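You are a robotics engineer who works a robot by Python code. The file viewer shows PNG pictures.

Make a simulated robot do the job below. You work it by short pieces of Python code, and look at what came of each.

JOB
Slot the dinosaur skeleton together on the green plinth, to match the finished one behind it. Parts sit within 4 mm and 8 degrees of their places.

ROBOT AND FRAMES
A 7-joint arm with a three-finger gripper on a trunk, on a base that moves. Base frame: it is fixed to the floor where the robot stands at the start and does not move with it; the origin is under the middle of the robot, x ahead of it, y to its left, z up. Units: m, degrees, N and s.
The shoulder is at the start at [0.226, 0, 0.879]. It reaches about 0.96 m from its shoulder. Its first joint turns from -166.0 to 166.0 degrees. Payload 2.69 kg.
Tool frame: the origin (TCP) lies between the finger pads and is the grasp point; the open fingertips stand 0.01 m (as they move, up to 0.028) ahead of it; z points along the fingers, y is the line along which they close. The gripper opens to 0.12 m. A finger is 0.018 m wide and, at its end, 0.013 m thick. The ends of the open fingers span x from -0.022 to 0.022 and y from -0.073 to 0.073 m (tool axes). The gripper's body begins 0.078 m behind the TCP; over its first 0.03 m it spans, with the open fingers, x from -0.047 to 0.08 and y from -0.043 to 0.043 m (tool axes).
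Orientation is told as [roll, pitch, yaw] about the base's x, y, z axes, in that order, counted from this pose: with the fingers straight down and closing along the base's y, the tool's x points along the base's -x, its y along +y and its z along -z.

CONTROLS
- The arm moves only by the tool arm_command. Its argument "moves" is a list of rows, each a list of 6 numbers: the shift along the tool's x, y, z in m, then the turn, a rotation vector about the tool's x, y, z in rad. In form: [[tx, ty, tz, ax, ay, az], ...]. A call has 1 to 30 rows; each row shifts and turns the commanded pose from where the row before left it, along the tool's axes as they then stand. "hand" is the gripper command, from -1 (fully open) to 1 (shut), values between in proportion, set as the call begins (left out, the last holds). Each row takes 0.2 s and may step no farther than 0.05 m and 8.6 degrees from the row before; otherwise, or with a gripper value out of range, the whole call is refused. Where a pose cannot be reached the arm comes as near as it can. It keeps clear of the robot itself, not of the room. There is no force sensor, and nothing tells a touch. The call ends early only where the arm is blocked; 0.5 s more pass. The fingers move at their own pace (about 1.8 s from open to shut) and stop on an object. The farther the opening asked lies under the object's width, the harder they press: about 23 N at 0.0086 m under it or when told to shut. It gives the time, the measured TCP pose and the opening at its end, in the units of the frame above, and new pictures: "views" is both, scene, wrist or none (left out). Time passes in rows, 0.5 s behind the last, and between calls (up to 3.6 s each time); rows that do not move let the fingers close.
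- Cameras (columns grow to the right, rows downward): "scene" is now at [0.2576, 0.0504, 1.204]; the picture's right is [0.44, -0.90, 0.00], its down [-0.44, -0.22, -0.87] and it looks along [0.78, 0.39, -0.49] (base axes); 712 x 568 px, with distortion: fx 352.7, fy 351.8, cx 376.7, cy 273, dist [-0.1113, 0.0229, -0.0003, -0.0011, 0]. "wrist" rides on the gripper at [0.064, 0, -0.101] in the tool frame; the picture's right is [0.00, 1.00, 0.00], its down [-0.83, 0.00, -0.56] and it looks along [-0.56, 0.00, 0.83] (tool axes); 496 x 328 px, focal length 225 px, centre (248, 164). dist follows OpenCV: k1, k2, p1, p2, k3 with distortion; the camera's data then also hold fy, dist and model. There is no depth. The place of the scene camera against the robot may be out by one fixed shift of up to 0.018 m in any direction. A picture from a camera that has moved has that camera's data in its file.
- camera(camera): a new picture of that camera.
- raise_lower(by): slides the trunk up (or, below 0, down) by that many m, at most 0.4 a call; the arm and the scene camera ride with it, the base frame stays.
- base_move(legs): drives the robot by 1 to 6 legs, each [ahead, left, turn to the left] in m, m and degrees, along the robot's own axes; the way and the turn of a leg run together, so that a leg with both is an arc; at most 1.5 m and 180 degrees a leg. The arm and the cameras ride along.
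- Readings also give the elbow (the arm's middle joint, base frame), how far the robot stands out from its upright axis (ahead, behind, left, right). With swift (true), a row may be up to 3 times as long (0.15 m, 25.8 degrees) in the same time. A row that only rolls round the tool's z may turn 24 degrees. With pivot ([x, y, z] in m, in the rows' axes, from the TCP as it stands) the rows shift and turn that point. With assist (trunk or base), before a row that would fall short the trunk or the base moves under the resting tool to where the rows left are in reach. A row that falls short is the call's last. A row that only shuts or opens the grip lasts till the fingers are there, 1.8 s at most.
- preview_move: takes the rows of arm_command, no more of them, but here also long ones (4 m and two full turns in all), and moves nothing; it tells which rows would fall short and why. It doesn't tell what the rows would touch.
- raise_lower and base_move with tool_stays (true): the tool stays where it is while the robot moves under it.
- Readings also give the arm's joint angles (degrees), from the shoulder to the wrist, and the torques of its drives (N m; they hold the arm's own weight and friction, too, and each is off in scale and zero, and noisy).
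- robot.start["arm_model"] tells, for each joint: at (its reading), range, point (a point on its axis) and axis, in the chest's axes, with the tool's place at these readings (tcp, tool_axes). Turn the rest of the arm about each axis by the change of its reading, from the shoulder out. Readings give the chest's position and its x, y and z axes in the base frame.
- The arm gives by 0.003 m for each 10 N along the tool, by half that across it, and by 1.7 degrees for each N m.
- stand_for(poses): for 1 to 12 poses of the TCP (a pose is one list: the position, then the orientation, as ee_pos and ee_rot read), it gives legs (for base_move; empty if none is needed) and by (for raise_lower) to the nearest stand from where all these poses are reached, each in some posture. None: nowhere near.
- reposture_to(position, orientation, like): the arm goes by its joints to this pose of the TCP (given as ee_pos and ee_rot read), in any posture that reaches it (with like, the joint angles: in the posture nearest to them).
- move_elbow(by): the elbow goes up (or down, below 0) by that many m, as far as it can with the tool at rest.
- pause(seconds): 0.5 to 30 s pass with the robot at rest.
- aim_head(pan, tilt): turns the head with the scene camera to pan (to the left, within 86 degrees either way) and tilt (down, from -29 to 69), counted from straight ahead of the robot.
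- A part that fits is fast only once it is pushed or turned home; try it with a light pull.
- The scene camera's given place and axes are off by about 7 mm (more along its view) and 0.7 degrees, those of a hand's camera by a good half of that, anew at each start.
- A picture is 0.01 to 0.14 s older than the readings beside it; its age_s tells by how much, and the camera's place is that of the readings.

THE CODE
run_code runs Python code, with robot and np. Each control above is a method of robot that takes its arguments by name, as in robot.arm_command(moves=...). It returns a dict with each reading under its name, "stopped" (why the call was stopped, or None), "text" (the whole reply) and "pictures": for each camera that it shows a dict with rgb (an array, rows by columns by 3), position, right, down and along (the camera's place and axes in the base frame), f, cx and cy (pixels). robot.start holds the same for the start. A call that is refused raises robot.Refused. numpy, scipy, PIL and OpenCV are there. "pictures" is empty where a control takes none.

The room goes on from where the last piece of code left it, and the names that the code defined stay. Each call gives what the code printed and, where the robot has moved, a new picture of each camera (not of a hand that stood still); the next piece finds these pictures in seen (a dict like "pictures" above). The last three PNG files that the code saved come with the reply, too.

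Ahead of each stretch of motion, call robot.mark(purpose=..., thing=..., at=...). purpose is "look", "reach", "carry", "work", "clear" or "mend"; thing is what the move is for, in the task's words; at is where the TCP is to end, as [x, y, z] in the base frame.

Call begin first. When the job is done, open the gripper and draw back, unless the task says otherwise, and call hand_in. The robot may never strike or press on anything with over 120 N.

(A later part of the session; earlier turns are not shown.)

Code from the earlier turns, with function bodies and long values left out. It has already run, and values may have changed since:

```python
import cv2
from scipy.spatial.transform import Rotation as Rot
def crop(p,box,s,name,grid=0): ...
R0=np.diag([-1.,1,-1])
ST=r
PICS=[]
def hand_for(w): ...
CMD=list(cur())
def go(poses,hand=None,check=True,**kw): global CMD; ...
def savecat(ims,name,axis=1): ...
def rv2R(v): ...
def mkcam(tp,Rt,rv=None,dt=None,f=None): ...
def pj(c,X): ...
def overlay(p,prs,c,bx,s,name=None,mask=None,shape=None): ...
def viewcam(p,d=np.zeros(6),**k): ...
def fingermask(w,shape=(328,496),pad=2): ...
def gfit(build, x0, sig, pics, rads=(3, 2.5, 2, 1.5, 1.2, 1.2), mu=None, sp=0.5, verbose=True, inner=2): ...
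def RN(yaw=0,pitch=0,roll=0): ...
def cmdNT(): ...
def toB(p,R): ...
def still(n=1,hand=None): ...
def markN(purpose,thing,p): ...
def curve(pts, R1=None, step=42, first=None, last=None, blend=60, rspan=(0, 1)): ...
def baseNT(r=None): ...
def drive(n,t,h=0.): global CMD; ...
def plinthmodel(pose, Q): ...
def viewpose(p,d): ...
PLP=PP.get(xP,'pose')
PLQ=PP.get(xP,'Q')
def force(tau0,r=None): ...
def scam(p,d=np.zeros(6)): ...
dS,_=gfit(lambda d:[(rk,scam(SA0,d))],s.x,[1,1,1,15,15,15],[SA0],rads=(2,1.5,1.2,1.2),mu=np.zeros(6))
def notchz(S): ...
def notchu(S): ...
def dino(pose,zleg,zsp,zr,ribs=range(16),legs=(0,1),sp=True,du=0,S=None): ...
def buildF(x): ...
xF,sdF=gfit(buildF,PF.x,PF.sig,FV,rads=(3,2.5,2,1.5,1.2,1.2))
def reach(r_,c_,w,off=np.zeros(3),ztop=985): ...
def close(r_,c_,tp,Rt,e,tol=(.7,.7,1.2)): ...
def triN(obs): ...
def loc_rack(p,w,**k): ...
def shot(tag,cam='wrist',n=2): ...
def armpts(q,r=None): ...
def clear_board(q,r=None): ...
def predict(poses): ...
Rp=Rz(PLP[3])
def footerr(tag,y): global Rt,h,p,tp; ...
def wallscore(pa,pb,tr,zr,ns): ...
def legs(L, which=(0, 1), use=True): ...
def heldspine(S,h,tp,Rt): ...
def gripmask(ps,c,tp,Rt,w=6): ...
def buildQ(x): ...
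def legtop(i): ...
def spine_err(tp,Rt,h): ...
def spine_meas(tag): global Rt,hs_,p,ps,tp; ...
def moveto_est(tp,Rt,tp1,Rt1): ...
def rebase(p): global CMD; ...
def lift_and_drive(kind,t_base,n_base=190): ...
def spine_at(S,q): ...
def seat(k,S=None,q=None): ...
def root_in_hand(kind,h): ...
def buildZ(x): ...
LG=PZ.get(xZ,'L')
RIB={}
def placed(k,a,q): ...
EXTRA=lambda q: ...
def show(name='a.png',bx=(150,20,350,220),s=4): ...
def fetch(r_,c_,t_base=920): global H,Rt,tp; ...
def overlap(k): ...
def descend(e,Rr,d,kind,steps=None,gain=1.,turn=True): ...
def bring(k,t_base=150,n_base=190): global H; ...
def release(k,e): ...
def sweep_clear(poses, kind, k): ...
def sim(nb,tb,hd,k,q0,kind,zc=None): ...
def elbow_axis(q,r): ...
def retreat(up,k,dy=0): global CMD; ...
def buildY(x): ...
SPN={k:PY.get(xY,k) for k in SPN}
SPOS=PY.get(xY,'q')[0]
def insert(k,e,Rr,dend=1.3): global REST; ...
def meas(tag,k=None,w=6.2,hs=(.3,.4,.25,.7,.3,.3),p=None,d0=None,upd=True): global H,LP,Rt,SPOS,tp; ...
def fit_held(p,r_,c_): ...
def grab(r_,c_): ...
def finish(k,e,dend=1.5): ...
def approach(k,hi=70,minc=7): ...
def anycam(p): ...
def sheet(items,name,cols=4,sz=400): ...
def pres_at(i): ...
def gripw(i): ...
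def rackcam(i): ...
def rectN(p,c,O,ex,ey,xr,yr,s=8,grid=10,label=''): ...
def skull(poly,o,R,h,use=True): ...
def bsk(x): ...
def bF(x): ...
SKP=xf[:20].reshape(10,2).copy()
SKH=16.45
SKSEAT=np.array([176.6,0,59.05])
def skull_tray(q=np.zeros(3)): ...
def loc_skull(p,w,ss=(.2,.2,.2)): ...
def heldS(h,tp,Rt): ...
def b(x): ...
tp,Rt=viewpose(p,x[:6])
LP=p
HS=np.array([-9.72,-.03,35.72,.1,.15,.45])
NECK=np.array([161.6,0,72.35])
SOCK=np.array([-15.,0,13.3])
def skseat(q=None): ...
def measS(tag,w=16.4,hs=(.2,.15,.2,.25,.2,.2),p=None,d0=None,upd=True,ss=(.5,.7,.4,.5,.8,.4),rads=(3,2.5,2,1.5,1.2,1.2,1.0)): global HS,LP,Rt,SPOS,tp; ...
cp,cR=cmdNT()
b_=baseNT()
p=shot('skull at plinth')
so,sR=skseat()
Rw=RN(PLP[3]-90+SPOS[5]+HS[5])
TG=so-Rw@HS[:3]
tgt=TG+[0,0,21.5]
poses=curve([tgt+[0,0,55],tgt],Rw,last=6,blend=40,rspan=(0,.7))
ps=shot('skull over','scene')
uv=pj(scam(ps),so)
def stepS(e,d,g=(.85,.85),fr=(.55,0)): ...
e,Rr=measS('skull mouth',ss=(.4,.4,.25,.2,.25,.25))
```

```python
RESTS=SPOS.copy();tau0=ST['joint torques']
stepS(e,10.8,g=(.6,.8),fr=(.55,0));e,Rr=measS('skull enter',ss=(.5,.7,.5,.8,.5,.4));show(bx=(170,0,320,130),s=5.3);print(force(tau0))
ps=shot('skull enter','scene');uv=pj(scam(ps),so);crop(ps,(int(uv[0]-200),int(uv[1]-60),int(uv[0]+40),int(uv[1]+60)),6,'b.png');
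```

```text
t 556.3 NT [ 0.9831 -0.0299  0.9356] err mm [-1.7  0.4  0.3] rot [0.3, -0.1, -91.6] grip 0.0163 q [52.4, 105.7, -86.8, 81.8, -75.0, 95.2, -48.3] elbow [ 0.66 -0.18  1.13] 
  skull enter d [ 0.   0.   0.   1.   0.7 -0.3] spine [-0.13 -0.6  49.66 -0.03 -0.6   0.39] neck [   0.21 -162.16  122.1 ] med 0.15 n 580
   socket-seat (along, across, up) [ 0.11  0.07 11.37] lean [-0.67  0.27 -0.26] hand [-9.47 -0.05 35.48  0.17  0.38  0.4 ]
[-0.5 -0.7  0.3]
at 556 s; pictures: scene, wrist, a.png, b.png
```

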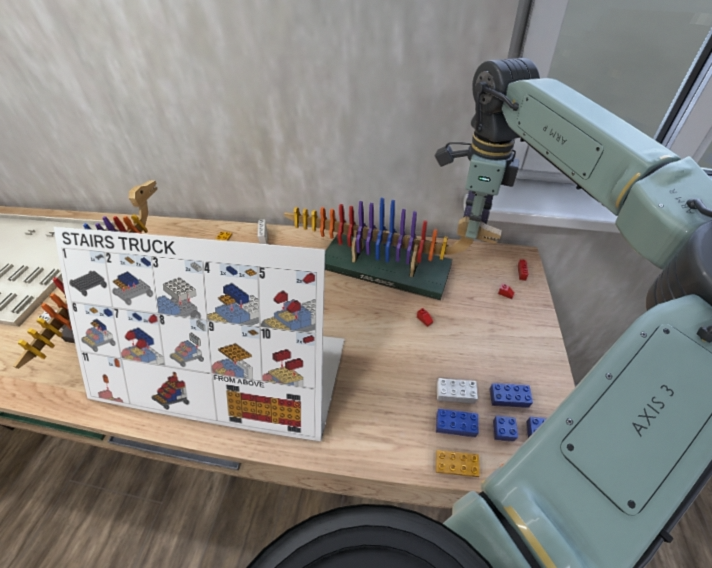

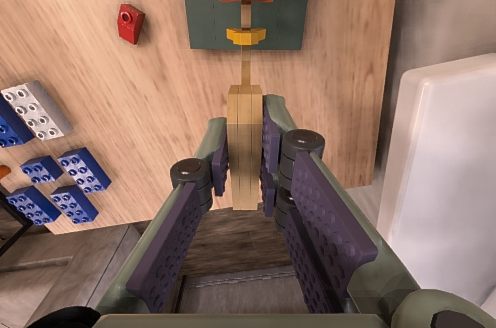

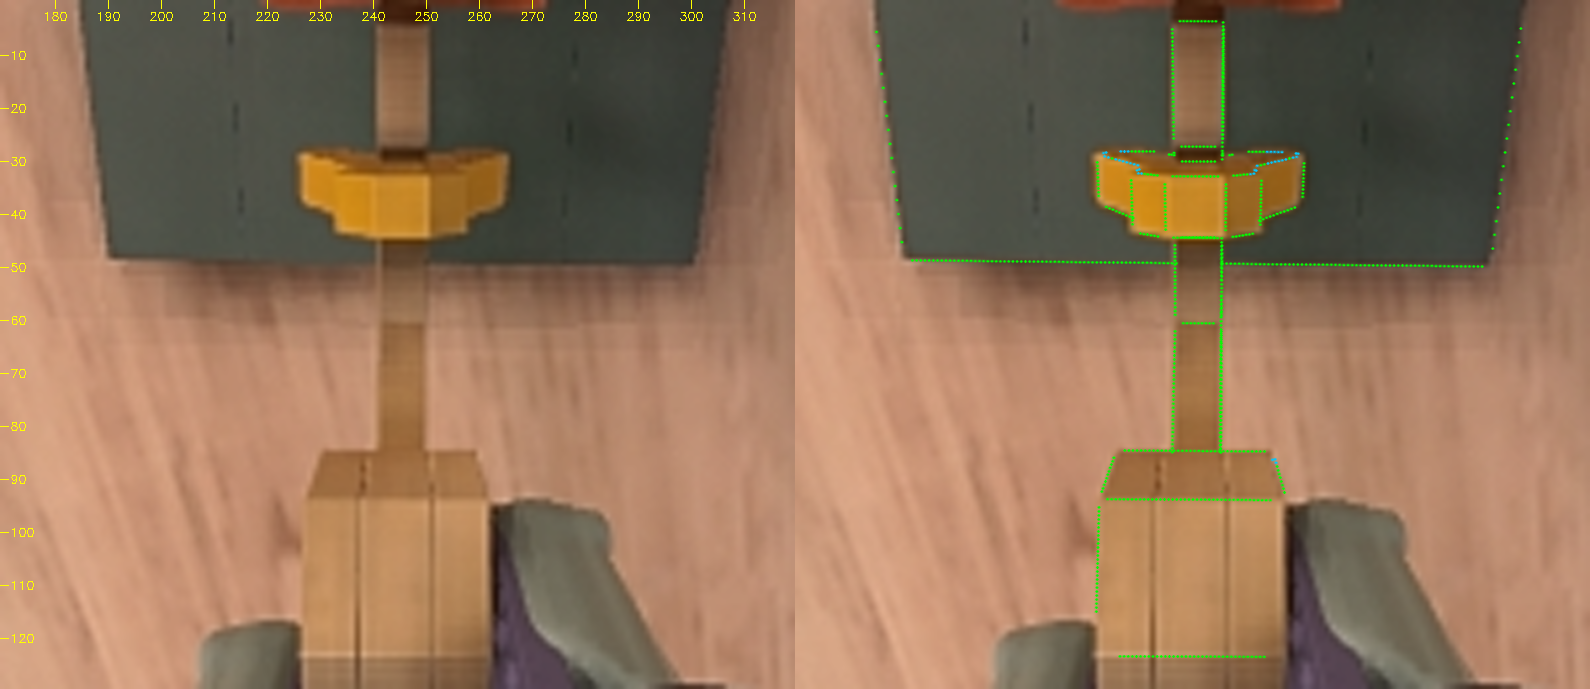

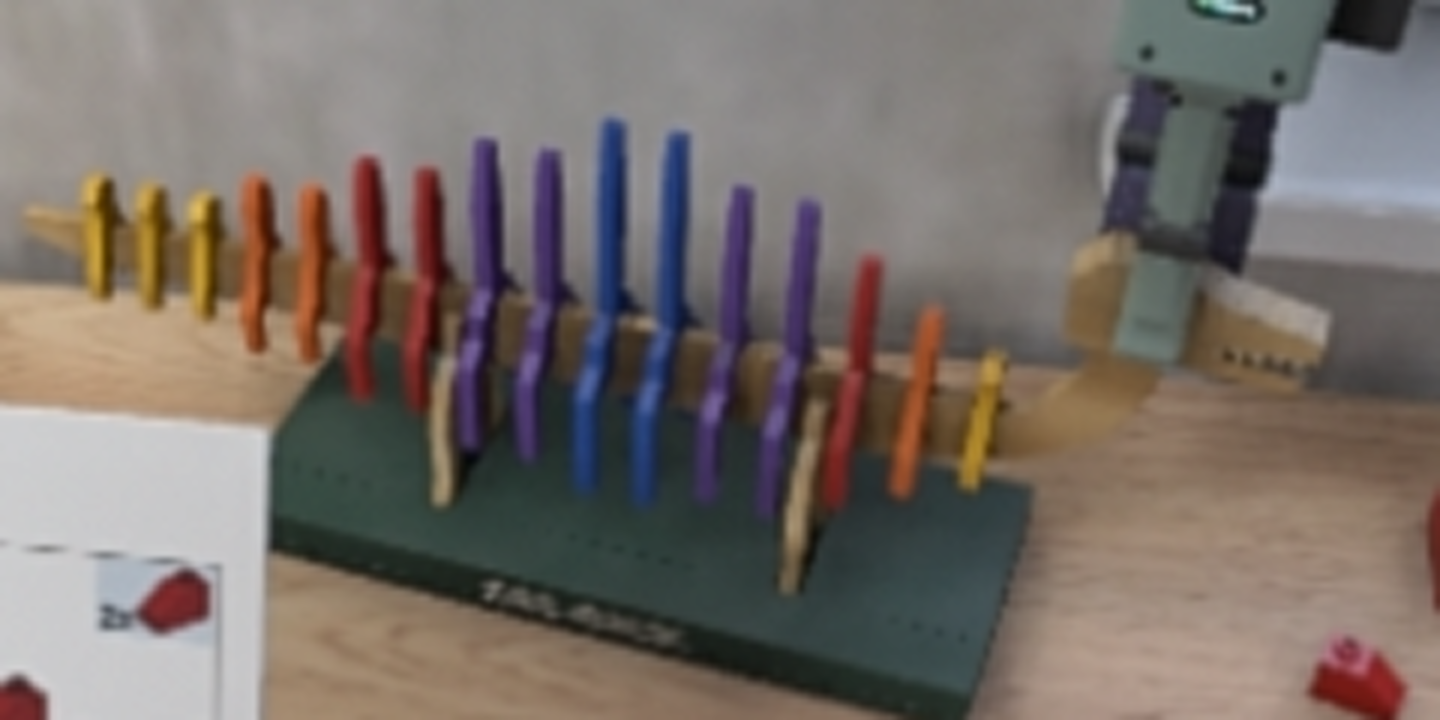

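```python
PS0=[q for q in PICS if q['tag']=='skull over' and q['rgb'].shape[0]>400][-1]
def shift(pa,pb,bx):
    x0,y0,x1,y1=bx;a=pa['rgb'][y0:y1,x0:x1].astype(np.float32);bb=pb['rgb'].astype(np.float32)
    def f(d):
        M=np.float32([[1,0,-x0-d[0]],[0,1,-y0-d[1]]]);w=cv2.warpAffine(bb,M,(x1-x0,y1-y0),flags=cv2.INTER_CUBIC);return ((w-w.mean((0,1)))-(a-a.mean((0,1)))).ravel()
    from scipy.optimize import least_squares
    return least_squares(f,[0.01,0.01],diff_step=None,jac=lambda d:np.stack([(f(d+np.array(s)*.15)-f(d-np.array(s)*.15))/.3 for s in ([1,0],[0,1])],1)).x.round(2)
def tailcheck(ps):
    r={n:shift(PS0,ps,bx) for n,bx in dict(tail=(282,204,322,233),blue=(372,195,400,215),head=(432,232,456,260),plinth=(385,278,455,302),board=(200,230,330,262)).items()};print(r);return r
tailcheck(ps);
```

```text
{'tail': array([0.01, 0.01]), 'blue': array([0.01, 0.01]), 'head': array([0.01, 0.01]), 'plinth': array([0.02, 0.01]), 'board': array([0.01, 0.01])}
at 556 s; pictures: none, as the robot has not moved
```

```python
def shift(pa,pb,bx):
    x0,y0,x1,y1=bx;a=pa['rgb'][y0:y1,x0:x1].astype(np.float32);bb=pb['rgb'].astype(np.float32)
    def f(d):
        M=np.float32([[1,0,-x0-d[0]],[0,1,-y0-d[1]]]);w=cv2.warpAffine(bb,M,(x1-x0,y1-y0),flags=cv2.INTER_CUBIC);return ((w-w.mean((0,1)))-(a-a.mean((0,1)))).ravel()
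    d=np.zeros(2)
    for it in range(15):
        J=np.stack([(f(d+np.array(s)*.25)-f(d-np.array(s)*.25))/.5 for s in ([1,0],[0,1])],1);d=d-np.linalg.lstsq(J,f(d),rcond=None)[0]
    return d.round(2)
tailcheck(ps);
```

```text
{'tail': array([-0.01,  0.01]), 'blue': array([-0.09,  0.  ]), 'head': array([-0.04, -0.02]), 'plinth': array([ 0.02, -0.  ]), 'board': array([ 0., -0.])}
at 556 s; pictures: none, as the robot has not moved
```

```python
stepS(np.array([.3,-.45,e[2]]),6.2,g=(.8,.9),fr=(.55,0));e,Rr=measS('skull half',ss=(.5,.7,.5,.8,.5,.4));print(force(tau0))
ps=shot('skull half','scene');r=tailcheck(ps);show(bx=(170,0,320,130),s=5.3)
```

```text
t 557.0 NT [ 0.9842 -0.0292  0.9304] err mm [-1.   1.   0.3] rot [0.2, -0.2, -91.6] grip 0.0163 q [52.3, 105.3, -87.2, 82.0, -75.4, 94.8, -48.1] elbow [ 0.66 -0.18  1.13] 
  skull half d [ 0.  -0.  -0.1  0.4 -0.6 -0.2] spine [-0.32 -0.21 49.63  0.05 -0.5   0.55] neck [   0.6  -161.86  121.84] med 0.12 n 599
   socket-seat (along, across, up) [-0.77  0.22  6.21] lean [-0.61  0.24 -0.54] hand [-9.44 -0.05 35.43  0.18  0.4   0.4 ]
[ 0.2 -0.5  0.1]
{'tail': array([-0.2 , -0.03]), 'blue': array([-0.23, -0.01]), 'head': array([-0.17, -0.07]), 'plinth': array([0.01, 0.01]), 'board': array([-0.05, -0.02])}
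at 557 s; pictures: scene, wrist, a.png
```

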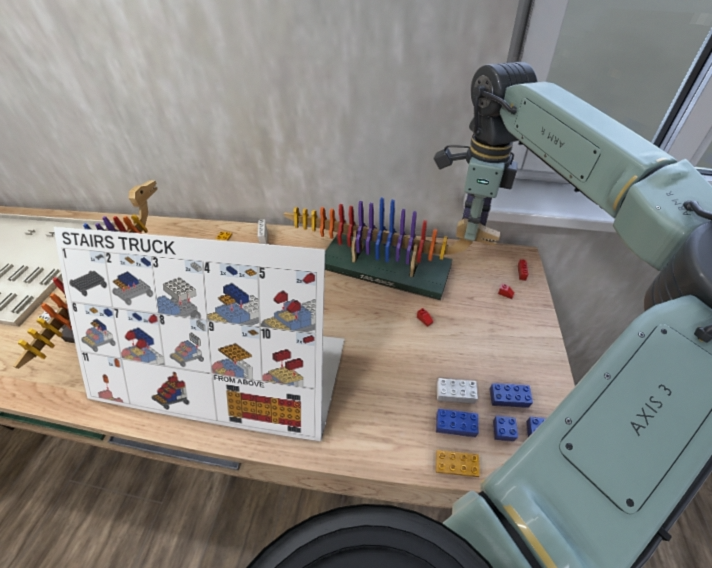

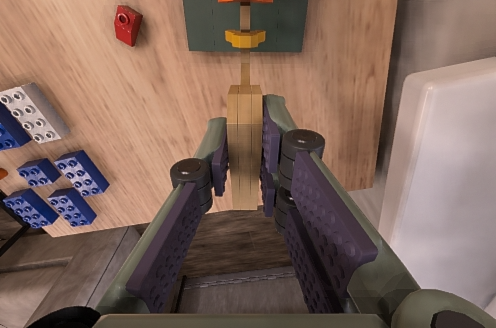

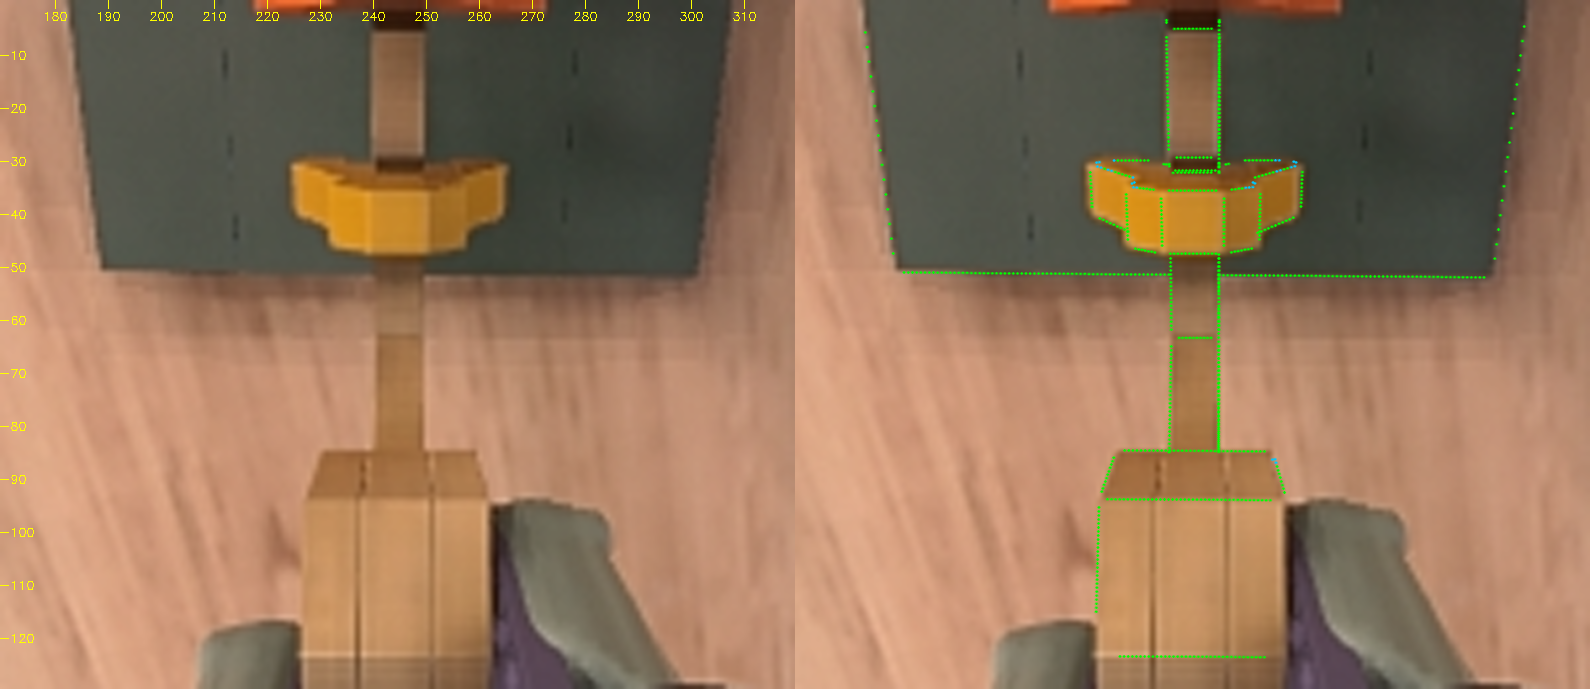

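```python
stepS(np.array([-.7,0,e[2]]),1.0,g=(.8,.9),fr=(.5,0));e,Rr=measS('skull in',ss=(.5,.7,.5,.8,.5,.4));print(force(tau0))
ps=shot('skull in','scene');r=tailcheck(ps);show(bx=(170,0,320,130),s=5.3)
uv=pj(scam(ps),so);crop(ps,(int(uv[0]-200),int(uv[1]-60),int(uv[0]+40),int(uv[1]+60)),6,'b.png');
```

```text
t 557.7 NT [ 0.9838 -0.0295  0.925 ] err mm [-1.4  1.3  0.1] rot [0.2, -0.2, -91.5] grip 0.0163 q [52.3, 105.0, -87.5, 82.2, -75.7, 94.4, -48.1] elbow [ 0.66 -0.17  1.12] 
  skull in d [-0.   0.  -0.   0.7 -0.1  0.3] spine [-0.34 -0.46 49.68  0.2  -0.59  0.67] neck [   0.81 -162.3   121.48] med 0.14 n 588
   socket-seat (along, across, up) [-0.75  0.29  1.48] lean [-0.67  0.09 -0.55] hand [-9.42 -0.07 35.39  0.2   0.41  0.42]
[ 0.3 -0.  -0.5]
{'tail': array([ 0.03, -0.03]), 'blue': array([ 0.08, -0.16]), 'head': array([ 0.03, -0.03]), 'plinth': array([ 0.04, -0.  ]), 'board': array([ 0.04, -0.01])}
at 558 s; pictures: scene, wrist, a.png, b.png
```

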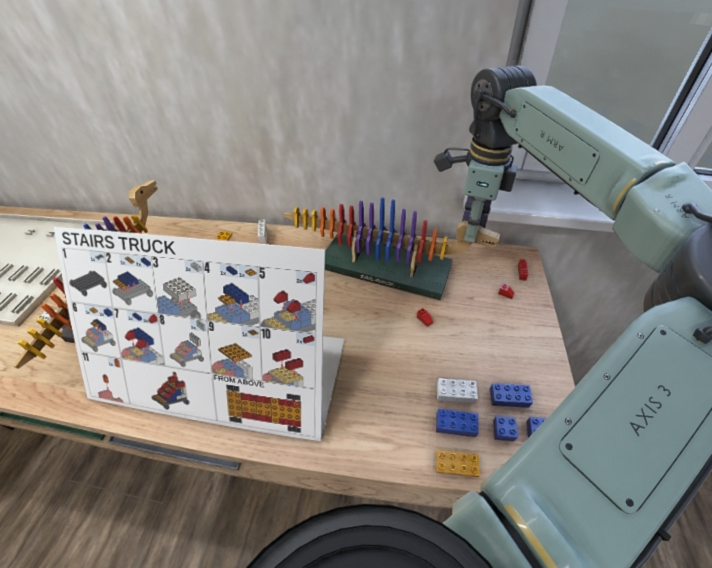

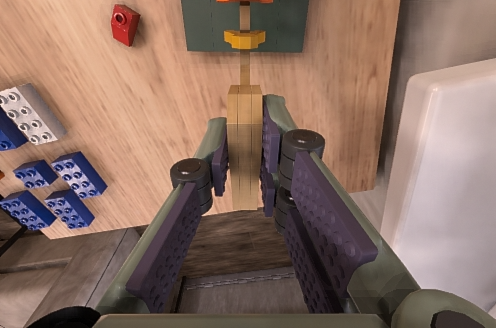

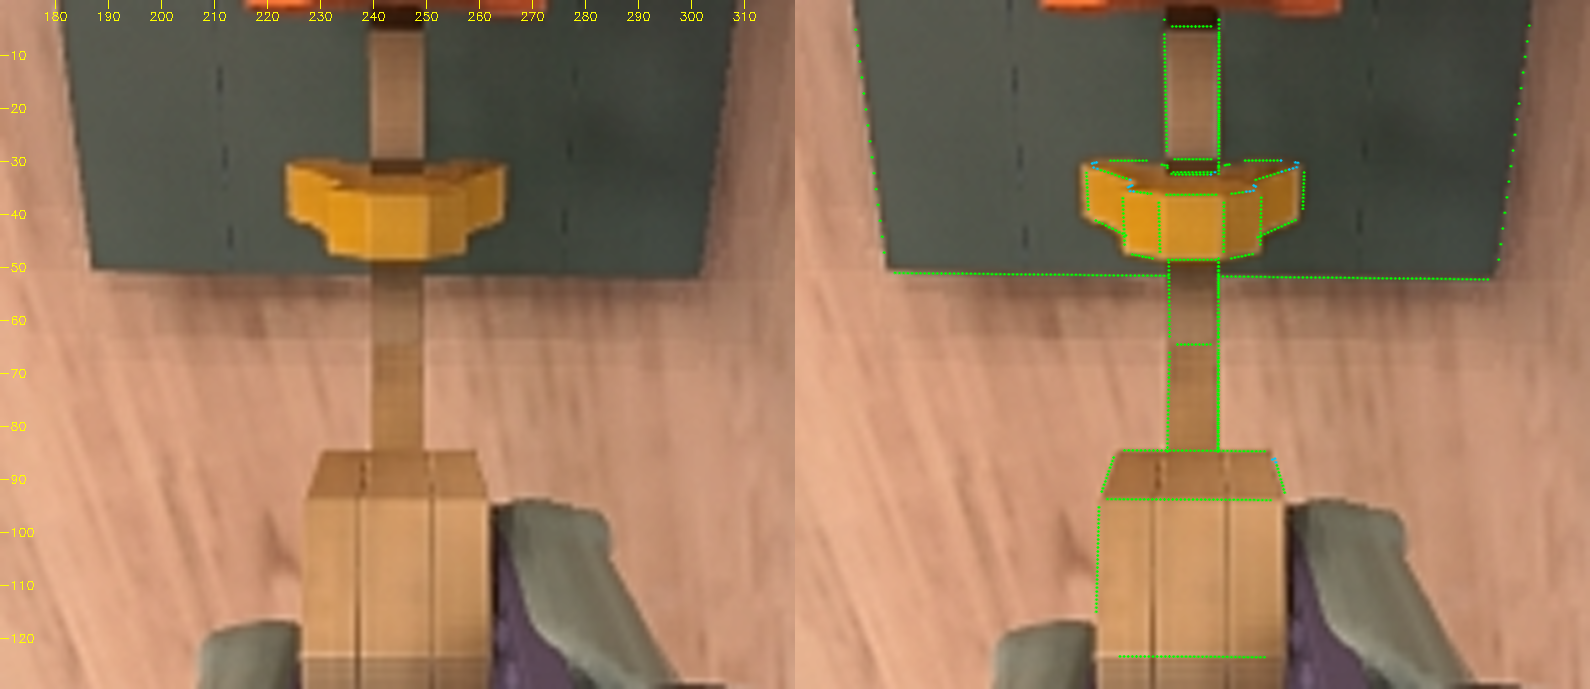

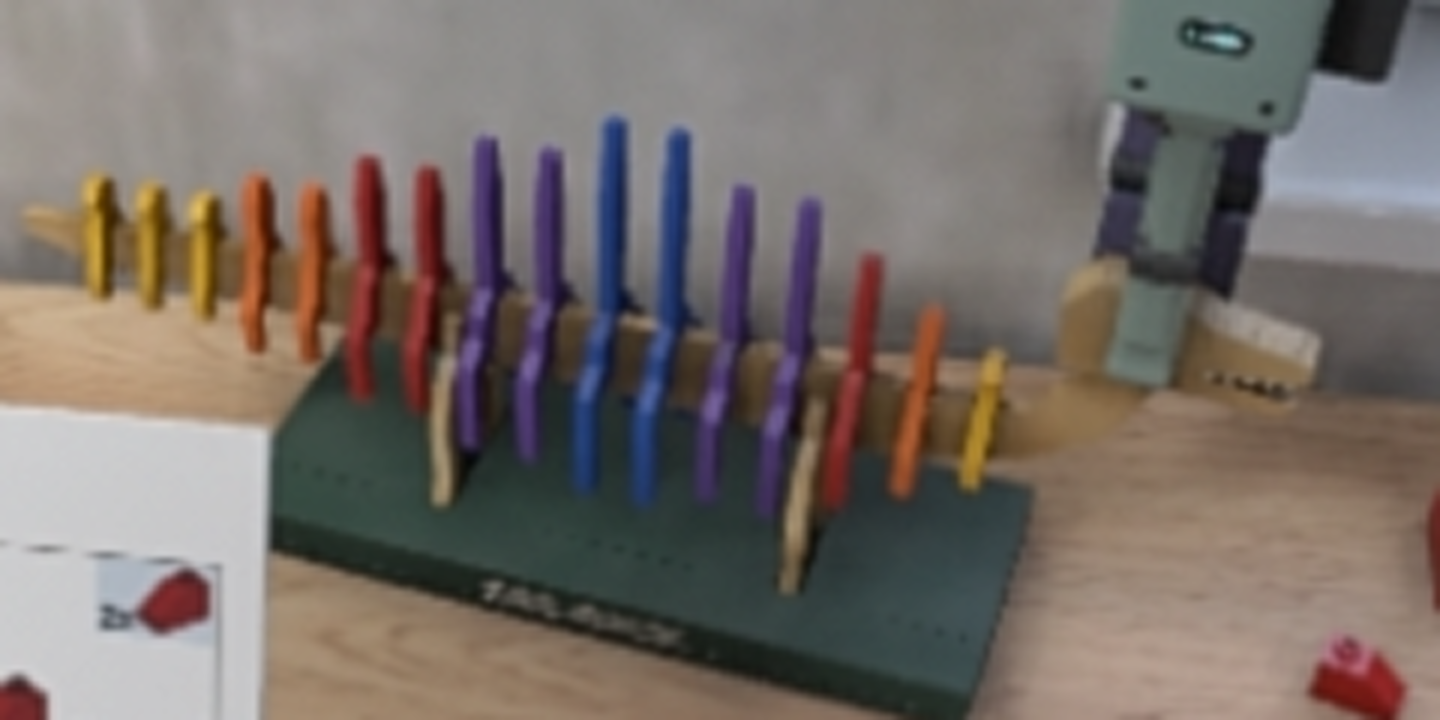

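```python
markN("clear","skull on the neck",[930,60,1050])
SPOS[:]=RESTS;SPOS[5]=.35
still(1,hand=hand_for(.040))
e,Rr=measS('skull open',w=ST['grip_width']*1000,hs=(1,1,1,1.5,2.5,1.5),ss=(.4,.5,.2,.15,.3,.25));print(ST['grip_width'])
ps=shot('skull open','scene');r=tailcheck(ps);show(bx=(170,0,320,230),s=4.5)
```

```text
t 558.5 NT [ 0.9838 -0.0287  0.9252] err mm [-1.3  2.1  0.3] rot [0.2, -0.1, -91.6] grip 0.0395 q [52.3, 104.9, -87.5, 82.0, -75.7, 94.4, -48.2] elbow [ 0.66 -0.18  1.13] 
  skull open d [-0.   0.  -0.1  1.  -1.1  0.2] spine [-0.16 -0.62 49.66 -0.18 -0.05  0.38] neck [   0.84 -161.99  122.51] med 0.17 n 712
   socket-seat (along, across, up) [-0.61  0.31  0.83] lean [-0.07  1.24 -0.33] hand [-9.29 -0.89 35.39  0.05  1.23  0.48]
0.0395
{'tail': array([-0.01, -0.01]), 'blue': array([-0.01,  0.01]), 'head': array([ 0.01, -0.01]), 'plinth': array([0.09, 0.01]), 'board': array([0.02, 0.01])}
at 559 s; pictures: scene, wrist, a.png
```

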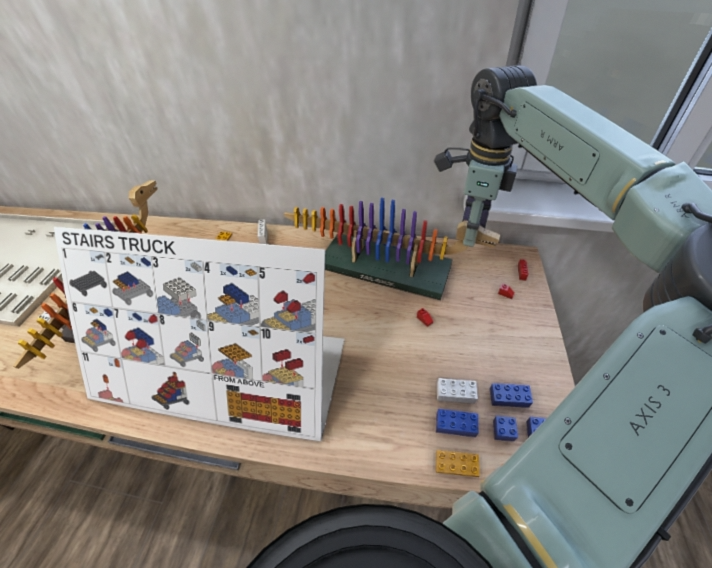

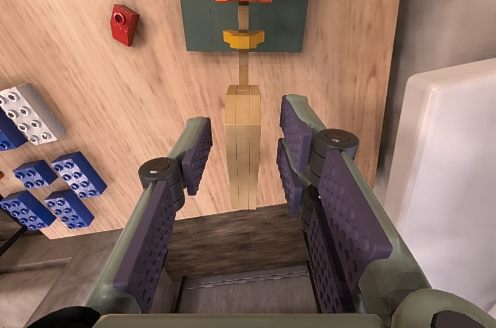

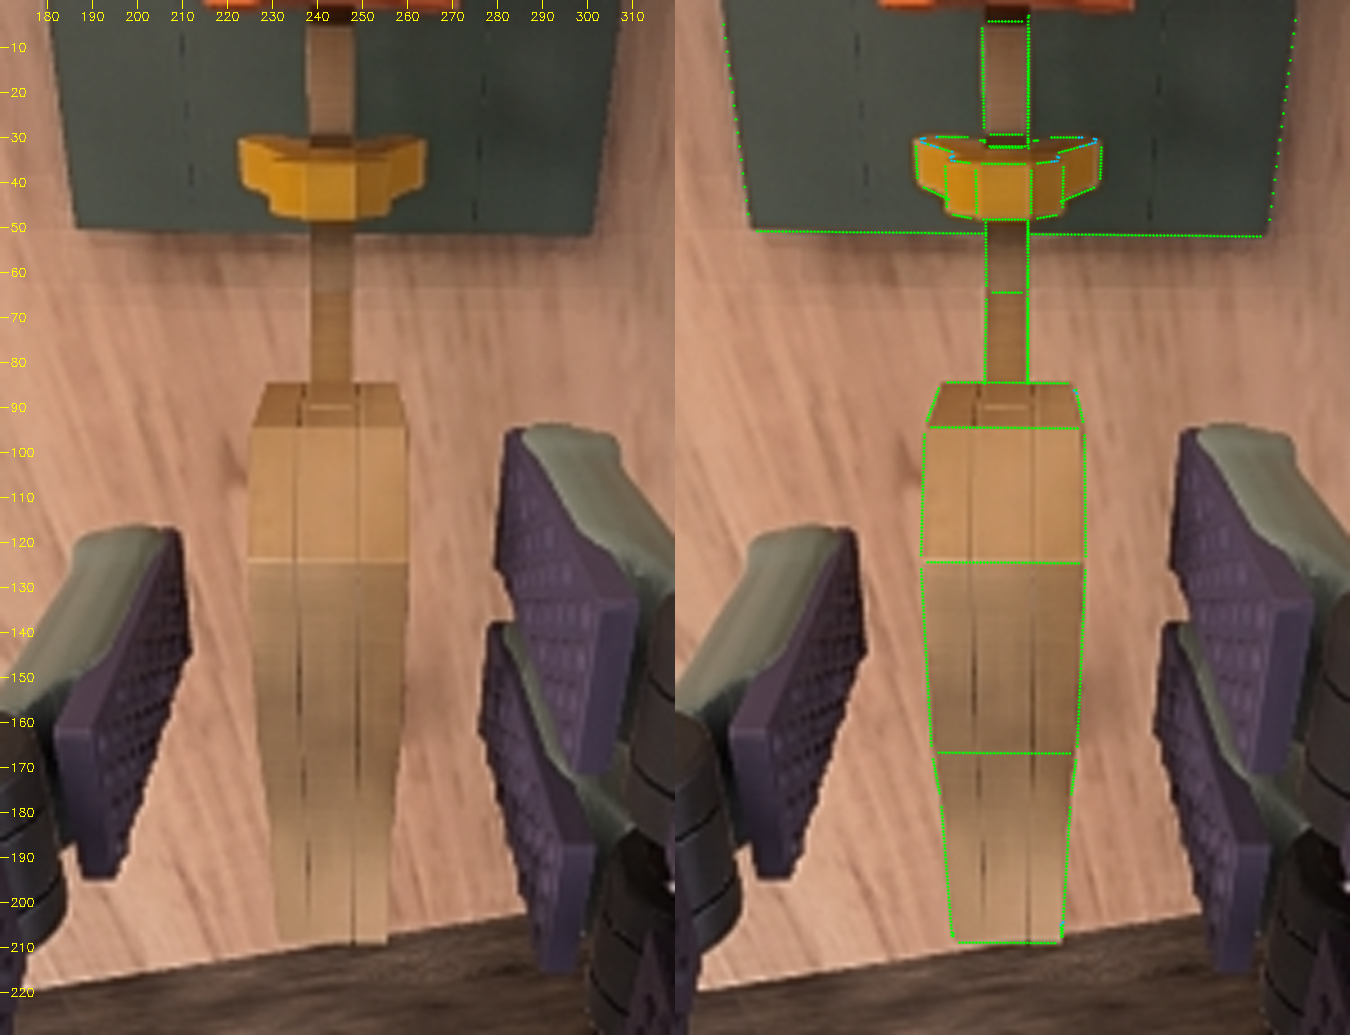

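```python
SKQ=np.r_[e,Rr]
cp,cR=cmdNT();end=[925,60,1065];markN("clear","skull on the neck",end)
first=[toB(cp+[0,0,z],cR) for z in (5,17,36)]
sv=CMD;CMD=list(first[-1]);rest_=curve([[cp[0],cp[1],1025],end],RN(PLP[3]),first=16,blend=45,rspan=(0,1));CMD=sv;print(len(rest_))
assert predict(first+rest_)>110
go(first+rest_,hand=-1.0)
p=shot('final');ps=shot('final','scene');tailcheck(ps)
crop(p,(60,40,496,240),3.6,'a.png');uv=pj(scam(ps),so);crop(ps,(int(uv[0]-200),int(uv[1]-60),int(uv[0]+50),int(uv[1]+70)),6,'b.png');
```

```text
12
predicted q [  48.  110.  -70.   86.  -70.  110. -123.] elbow [ 663. -150. 1164.] least distance of arm axis to board 310
t 561.9 NT [0.9246 0.0615 1.0667] err mm [-0.4  1.5  1.7] rot [-0.1, -0.4, -1.8] grip 0.12 q [48.3, 110.1, -69.5, 86.8, -70.1, 110.1, -122.9] elbow [ 0.66 -0.15  1.16] 
{'tail': array([ 0.02, -0.01]), 'blue': array([0.02, 0.06]), 'head': array([0.01, 0.02]), 'plinth': array([0.15, 0.03]), 'board': array([ 0.03, -0.01])}
at 562 s; pictures: scene, wrist, a.png, b.png
```

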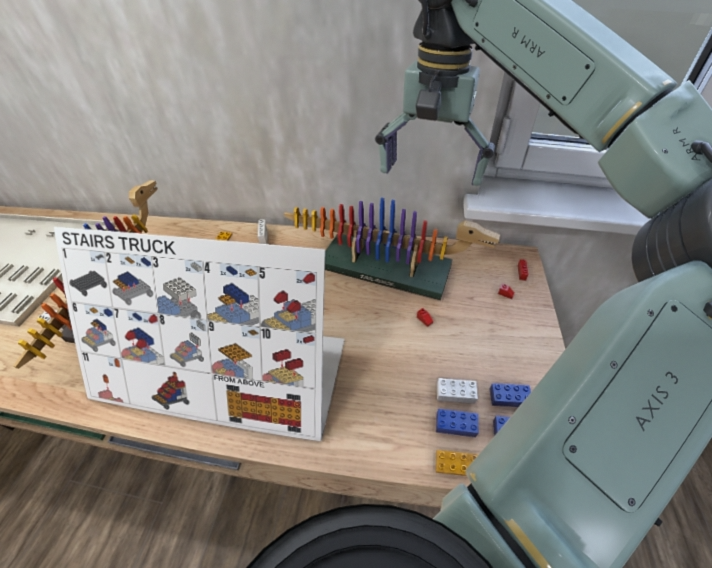

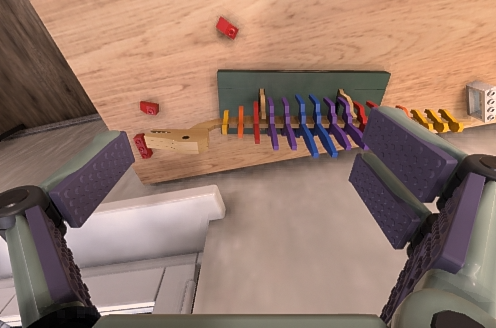

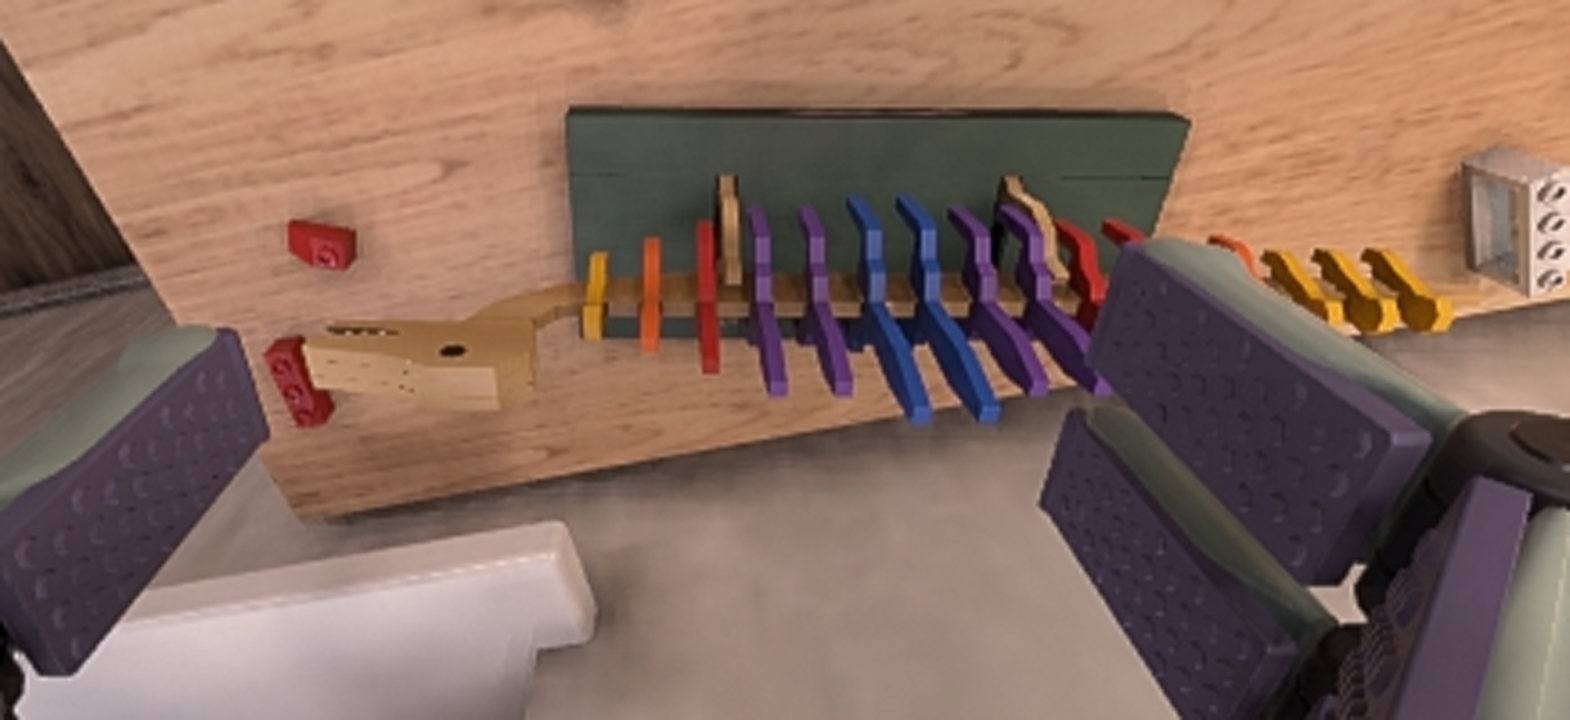

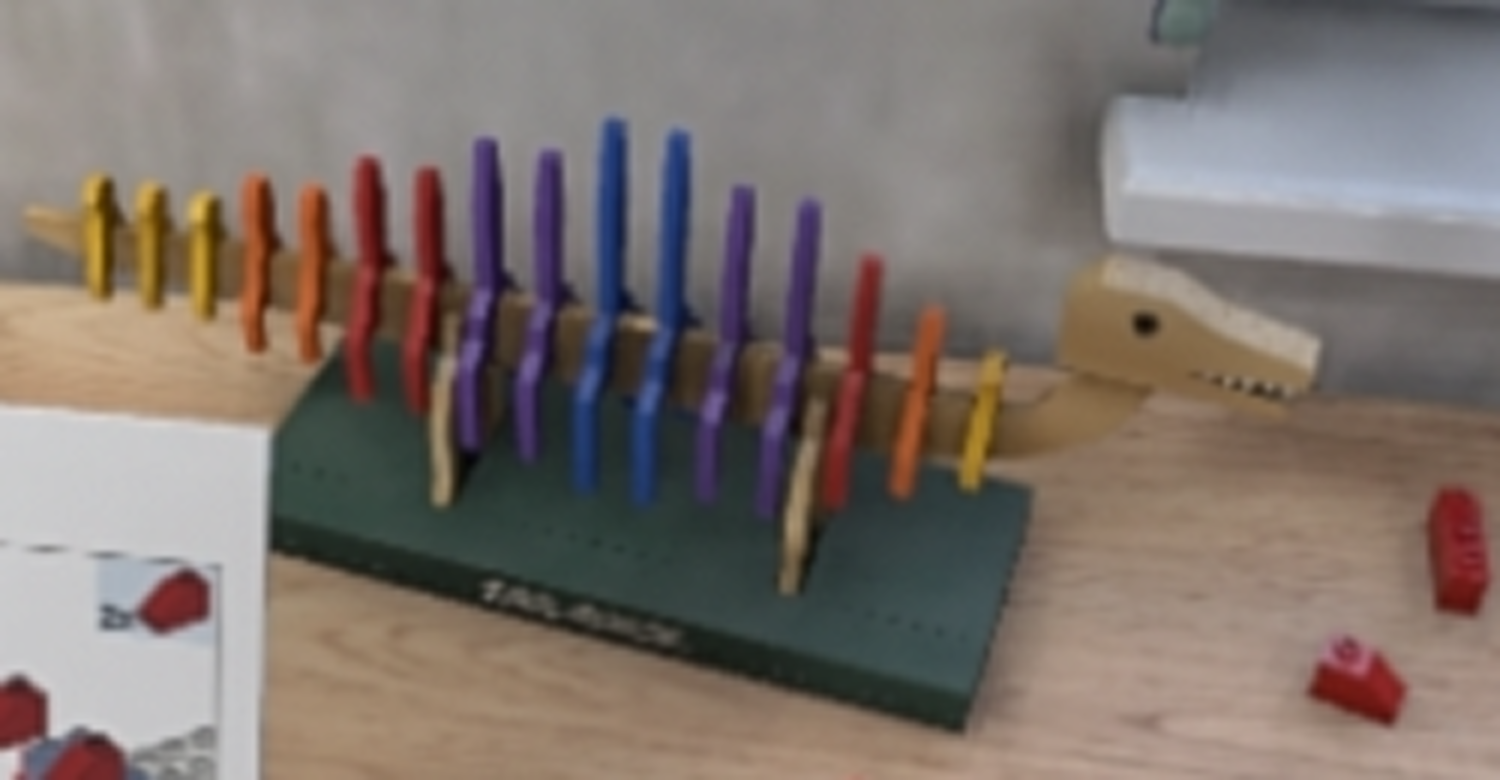

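```python
M=np.zeros((328,496),np.uint8)
for pl in ([(0,185),(45,175),(100,128),(128,128),(137,165),(82,230),(110,328),(0,328)],[(372,103),(400,103),(470,150),(496,150),(496,328),(370,328),(395,250),(346,182)]): cv2.fillPoly(M,[np.array(pl,np.int32)],1)
M[310:]=1;p['mask']=cv2.dilate(M,np.ones((5,5),np.uint8))>0
Ms=np.zeros(ps['rgb'].shape[:2],np.uint8);cv2.fillPoly(Ms,[np.array([(50,225),(328,245),(328,450),(50,450)],np.int32)],1);ps['mask']=Ms>0
base=plinthmodel(PLP,PLQ)
def bA(x):
    q=x[12:18];L=LG.copy();L[:,2]=x[24:26];L[:,3]=x[26:28];P=spine_at(SPN,q)
    prs=base+legs(L)+[P]+[placed(j,x[28+3*j:31+3*j],q) for j in range(16)]+[skull(SKP,P['o']+P['R']@(SKSEAT+x[18:21]),P['R']@rv2R(x[21:24]),SKH)]
    return [(prs,viewcam(p,x[:6])),(prs,scam(ps,x[6:12]))]
try: dS0=np.array(dS,float)
except Exception: dS0=np.zeros(6)
uv=pj(scam(ps,dS0),so);print(dS0,uv)
x0=np.r_[np.zeros(6),dS0,RESTS,np.zeros(6),LG[:,2],LG[:,3],np.zeros(48)]
s0=np.zeros(len(x0));s0[:12]=[.15,.15,.2,2,2,2,.3,.3,.3,4,4,4]
x,sd=gfit(bA,x0,s0,[p,ps],rads=(3,2.5,2,1.5))
sig=np.r_[s0[:12],1,1,1,.5,1,.5,2,1,2,2,2,2,2,2,2,2,np.tile([3,2,2],16)]
x,sd=gfit(bA,x,sig,[p,ps],rads=(2,1.5,1.2,1.0),mu=x0)
print('cams',x[:12].round(2));print('spine',x[12:18].round(2),' finished z',xF[5].round(2));print('skull off seat',x[18:24].round(2),sd[18:24].round(2));print('legs z,lean',x[24:28].round(2),' finished z',xF[4].round(2))
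print('ribs lean,side,dz');print(x[28:].reshape(16,3).round(1).T)
B=bA(x);uv=pj(B[1][1],so)
savecat([overlay(p,*B[0],(130,55,480,175),4.4,mask=p['mask']),overlay(ps,*B[1],(int(uv[0]-200),int(uv[1]-55),int(uv[0]+40),int(uv[1]+70)),6.4,mask=ps['mask'])],'a.png',axis=0)
ims=[]
for i in (9,10):
    q_=PICS[i];c=anycam(q_);uv=pj(c,np.array([850,690,800.]));x0_=int(np.clip(uv[0]-90,0,q_['rgb'].shape[1]-180));y0_=int(np.clip(uv[1]-140,0,q_['rgb'].shape[0]-260))
    ims.append(crop(q_,(x0_,y0_,x0_+180,y0_+260),4,'b.png'))
savecat(ims,'b.png')
```

```text
[ -0.1505  -0.2071   0.1809   4.6278 -12.3675  -1.7827] [474.4004 239.9937]
3 3291 med 0.184 | 2.5 3273 med 0.169 | 2 3244 med 0.154 | 1.5 3221 med 0.152 | 
2 3245 med 0.136 | 1.5 3210 med 0.134 | 1.2 3179 med 0.13 | 1.0 3161 med 0.13 | 
cams [ -0.04   0.04  -0.05   0.58   0.61   0.62  -0.19  -0.3    0.14   5.15 -11.17  -2.92]
spine [ 0.06 -0.52 49.92 -0.13 -0.11  0.19]  finished z 50.96
skull off seat [-0.36  0.06  0.24 -0.15  0.68 -0.13] [0.43 0.49 0.81 0.68 0.6  0.52]
legs z,lean [-14.67 -14.7   -0.37  -0.46]  finished z -13.22
ribs lean,side,dz
[[-0.3  0.   0.1  0.2  0.  -0.   0.3  0.2  0.1  0.8  0.3  0.5  0.1  0.1  0.3  0.3]
 [-0.4  0.1  0.4  0.   0.   0.2  0.1  0.1  0.1 -0.4  0.3 -0.3 -0.3 -0.1  0.1 -0. ]
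 [-0.   0.2  0.2 -0.1 -0.2  0.1 -0.2  0.1 -0.3  0.1  0.4 -0.2 -0.2 -0.4 -0.5 -0.7]]
at 562 s; pictures: a.png, b.png
```

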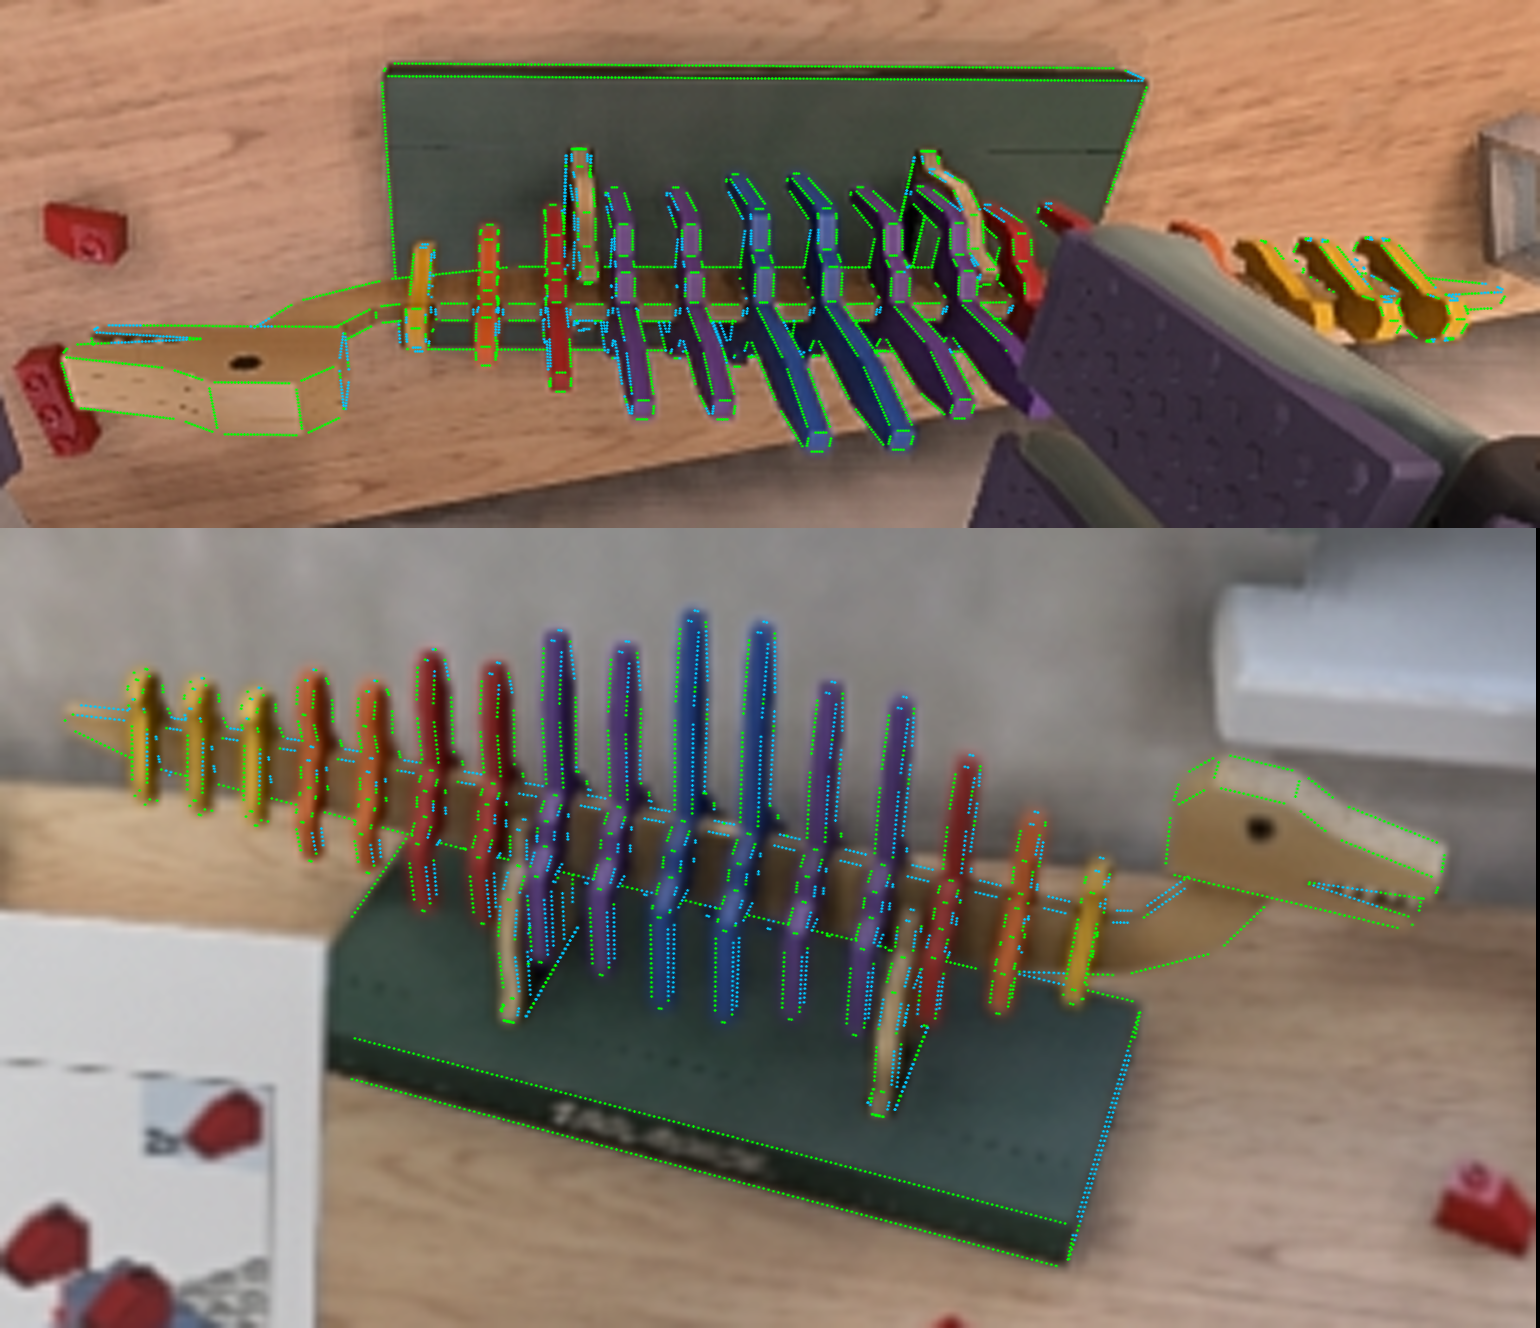

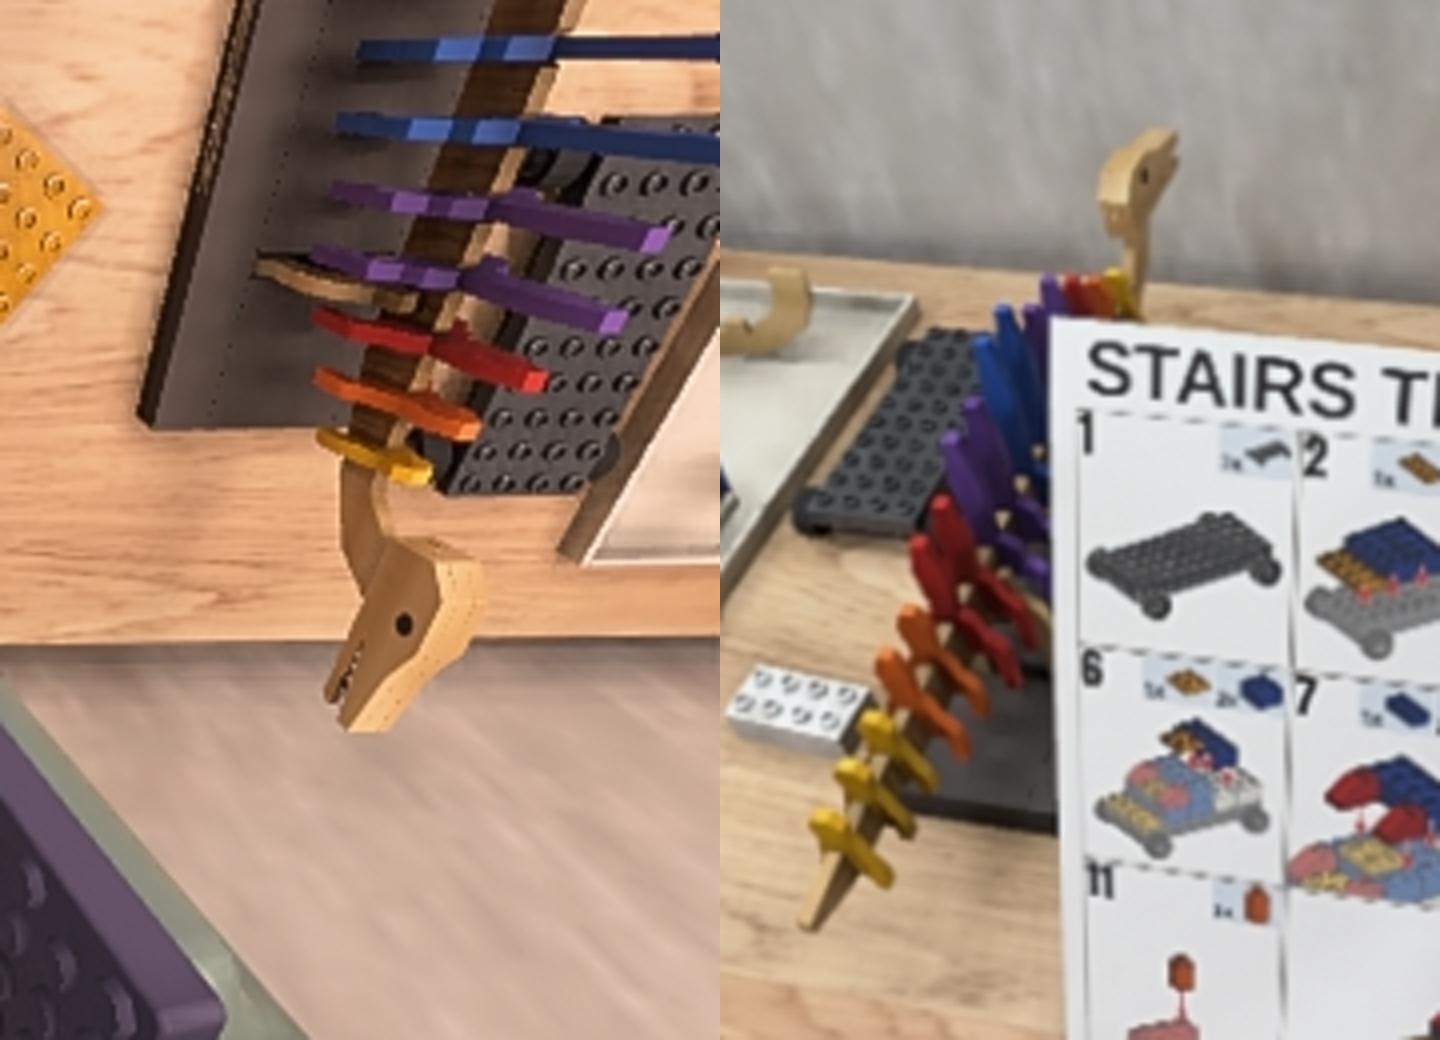

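```python
ims=[rectN(q_,scam(q_,dS0),[0,0,762],[0,-1,0],[1,0,0],(-900,250),(560,1180),s=1.3,grid=100,label=l) for q_,l in ((PICS[12],'before'),(ps,'now'))]
savecat(ims,'a.png',axis=0);print(ST['grip_width'])
```

```text
0.12
at 562 s; pictures: a.png
```

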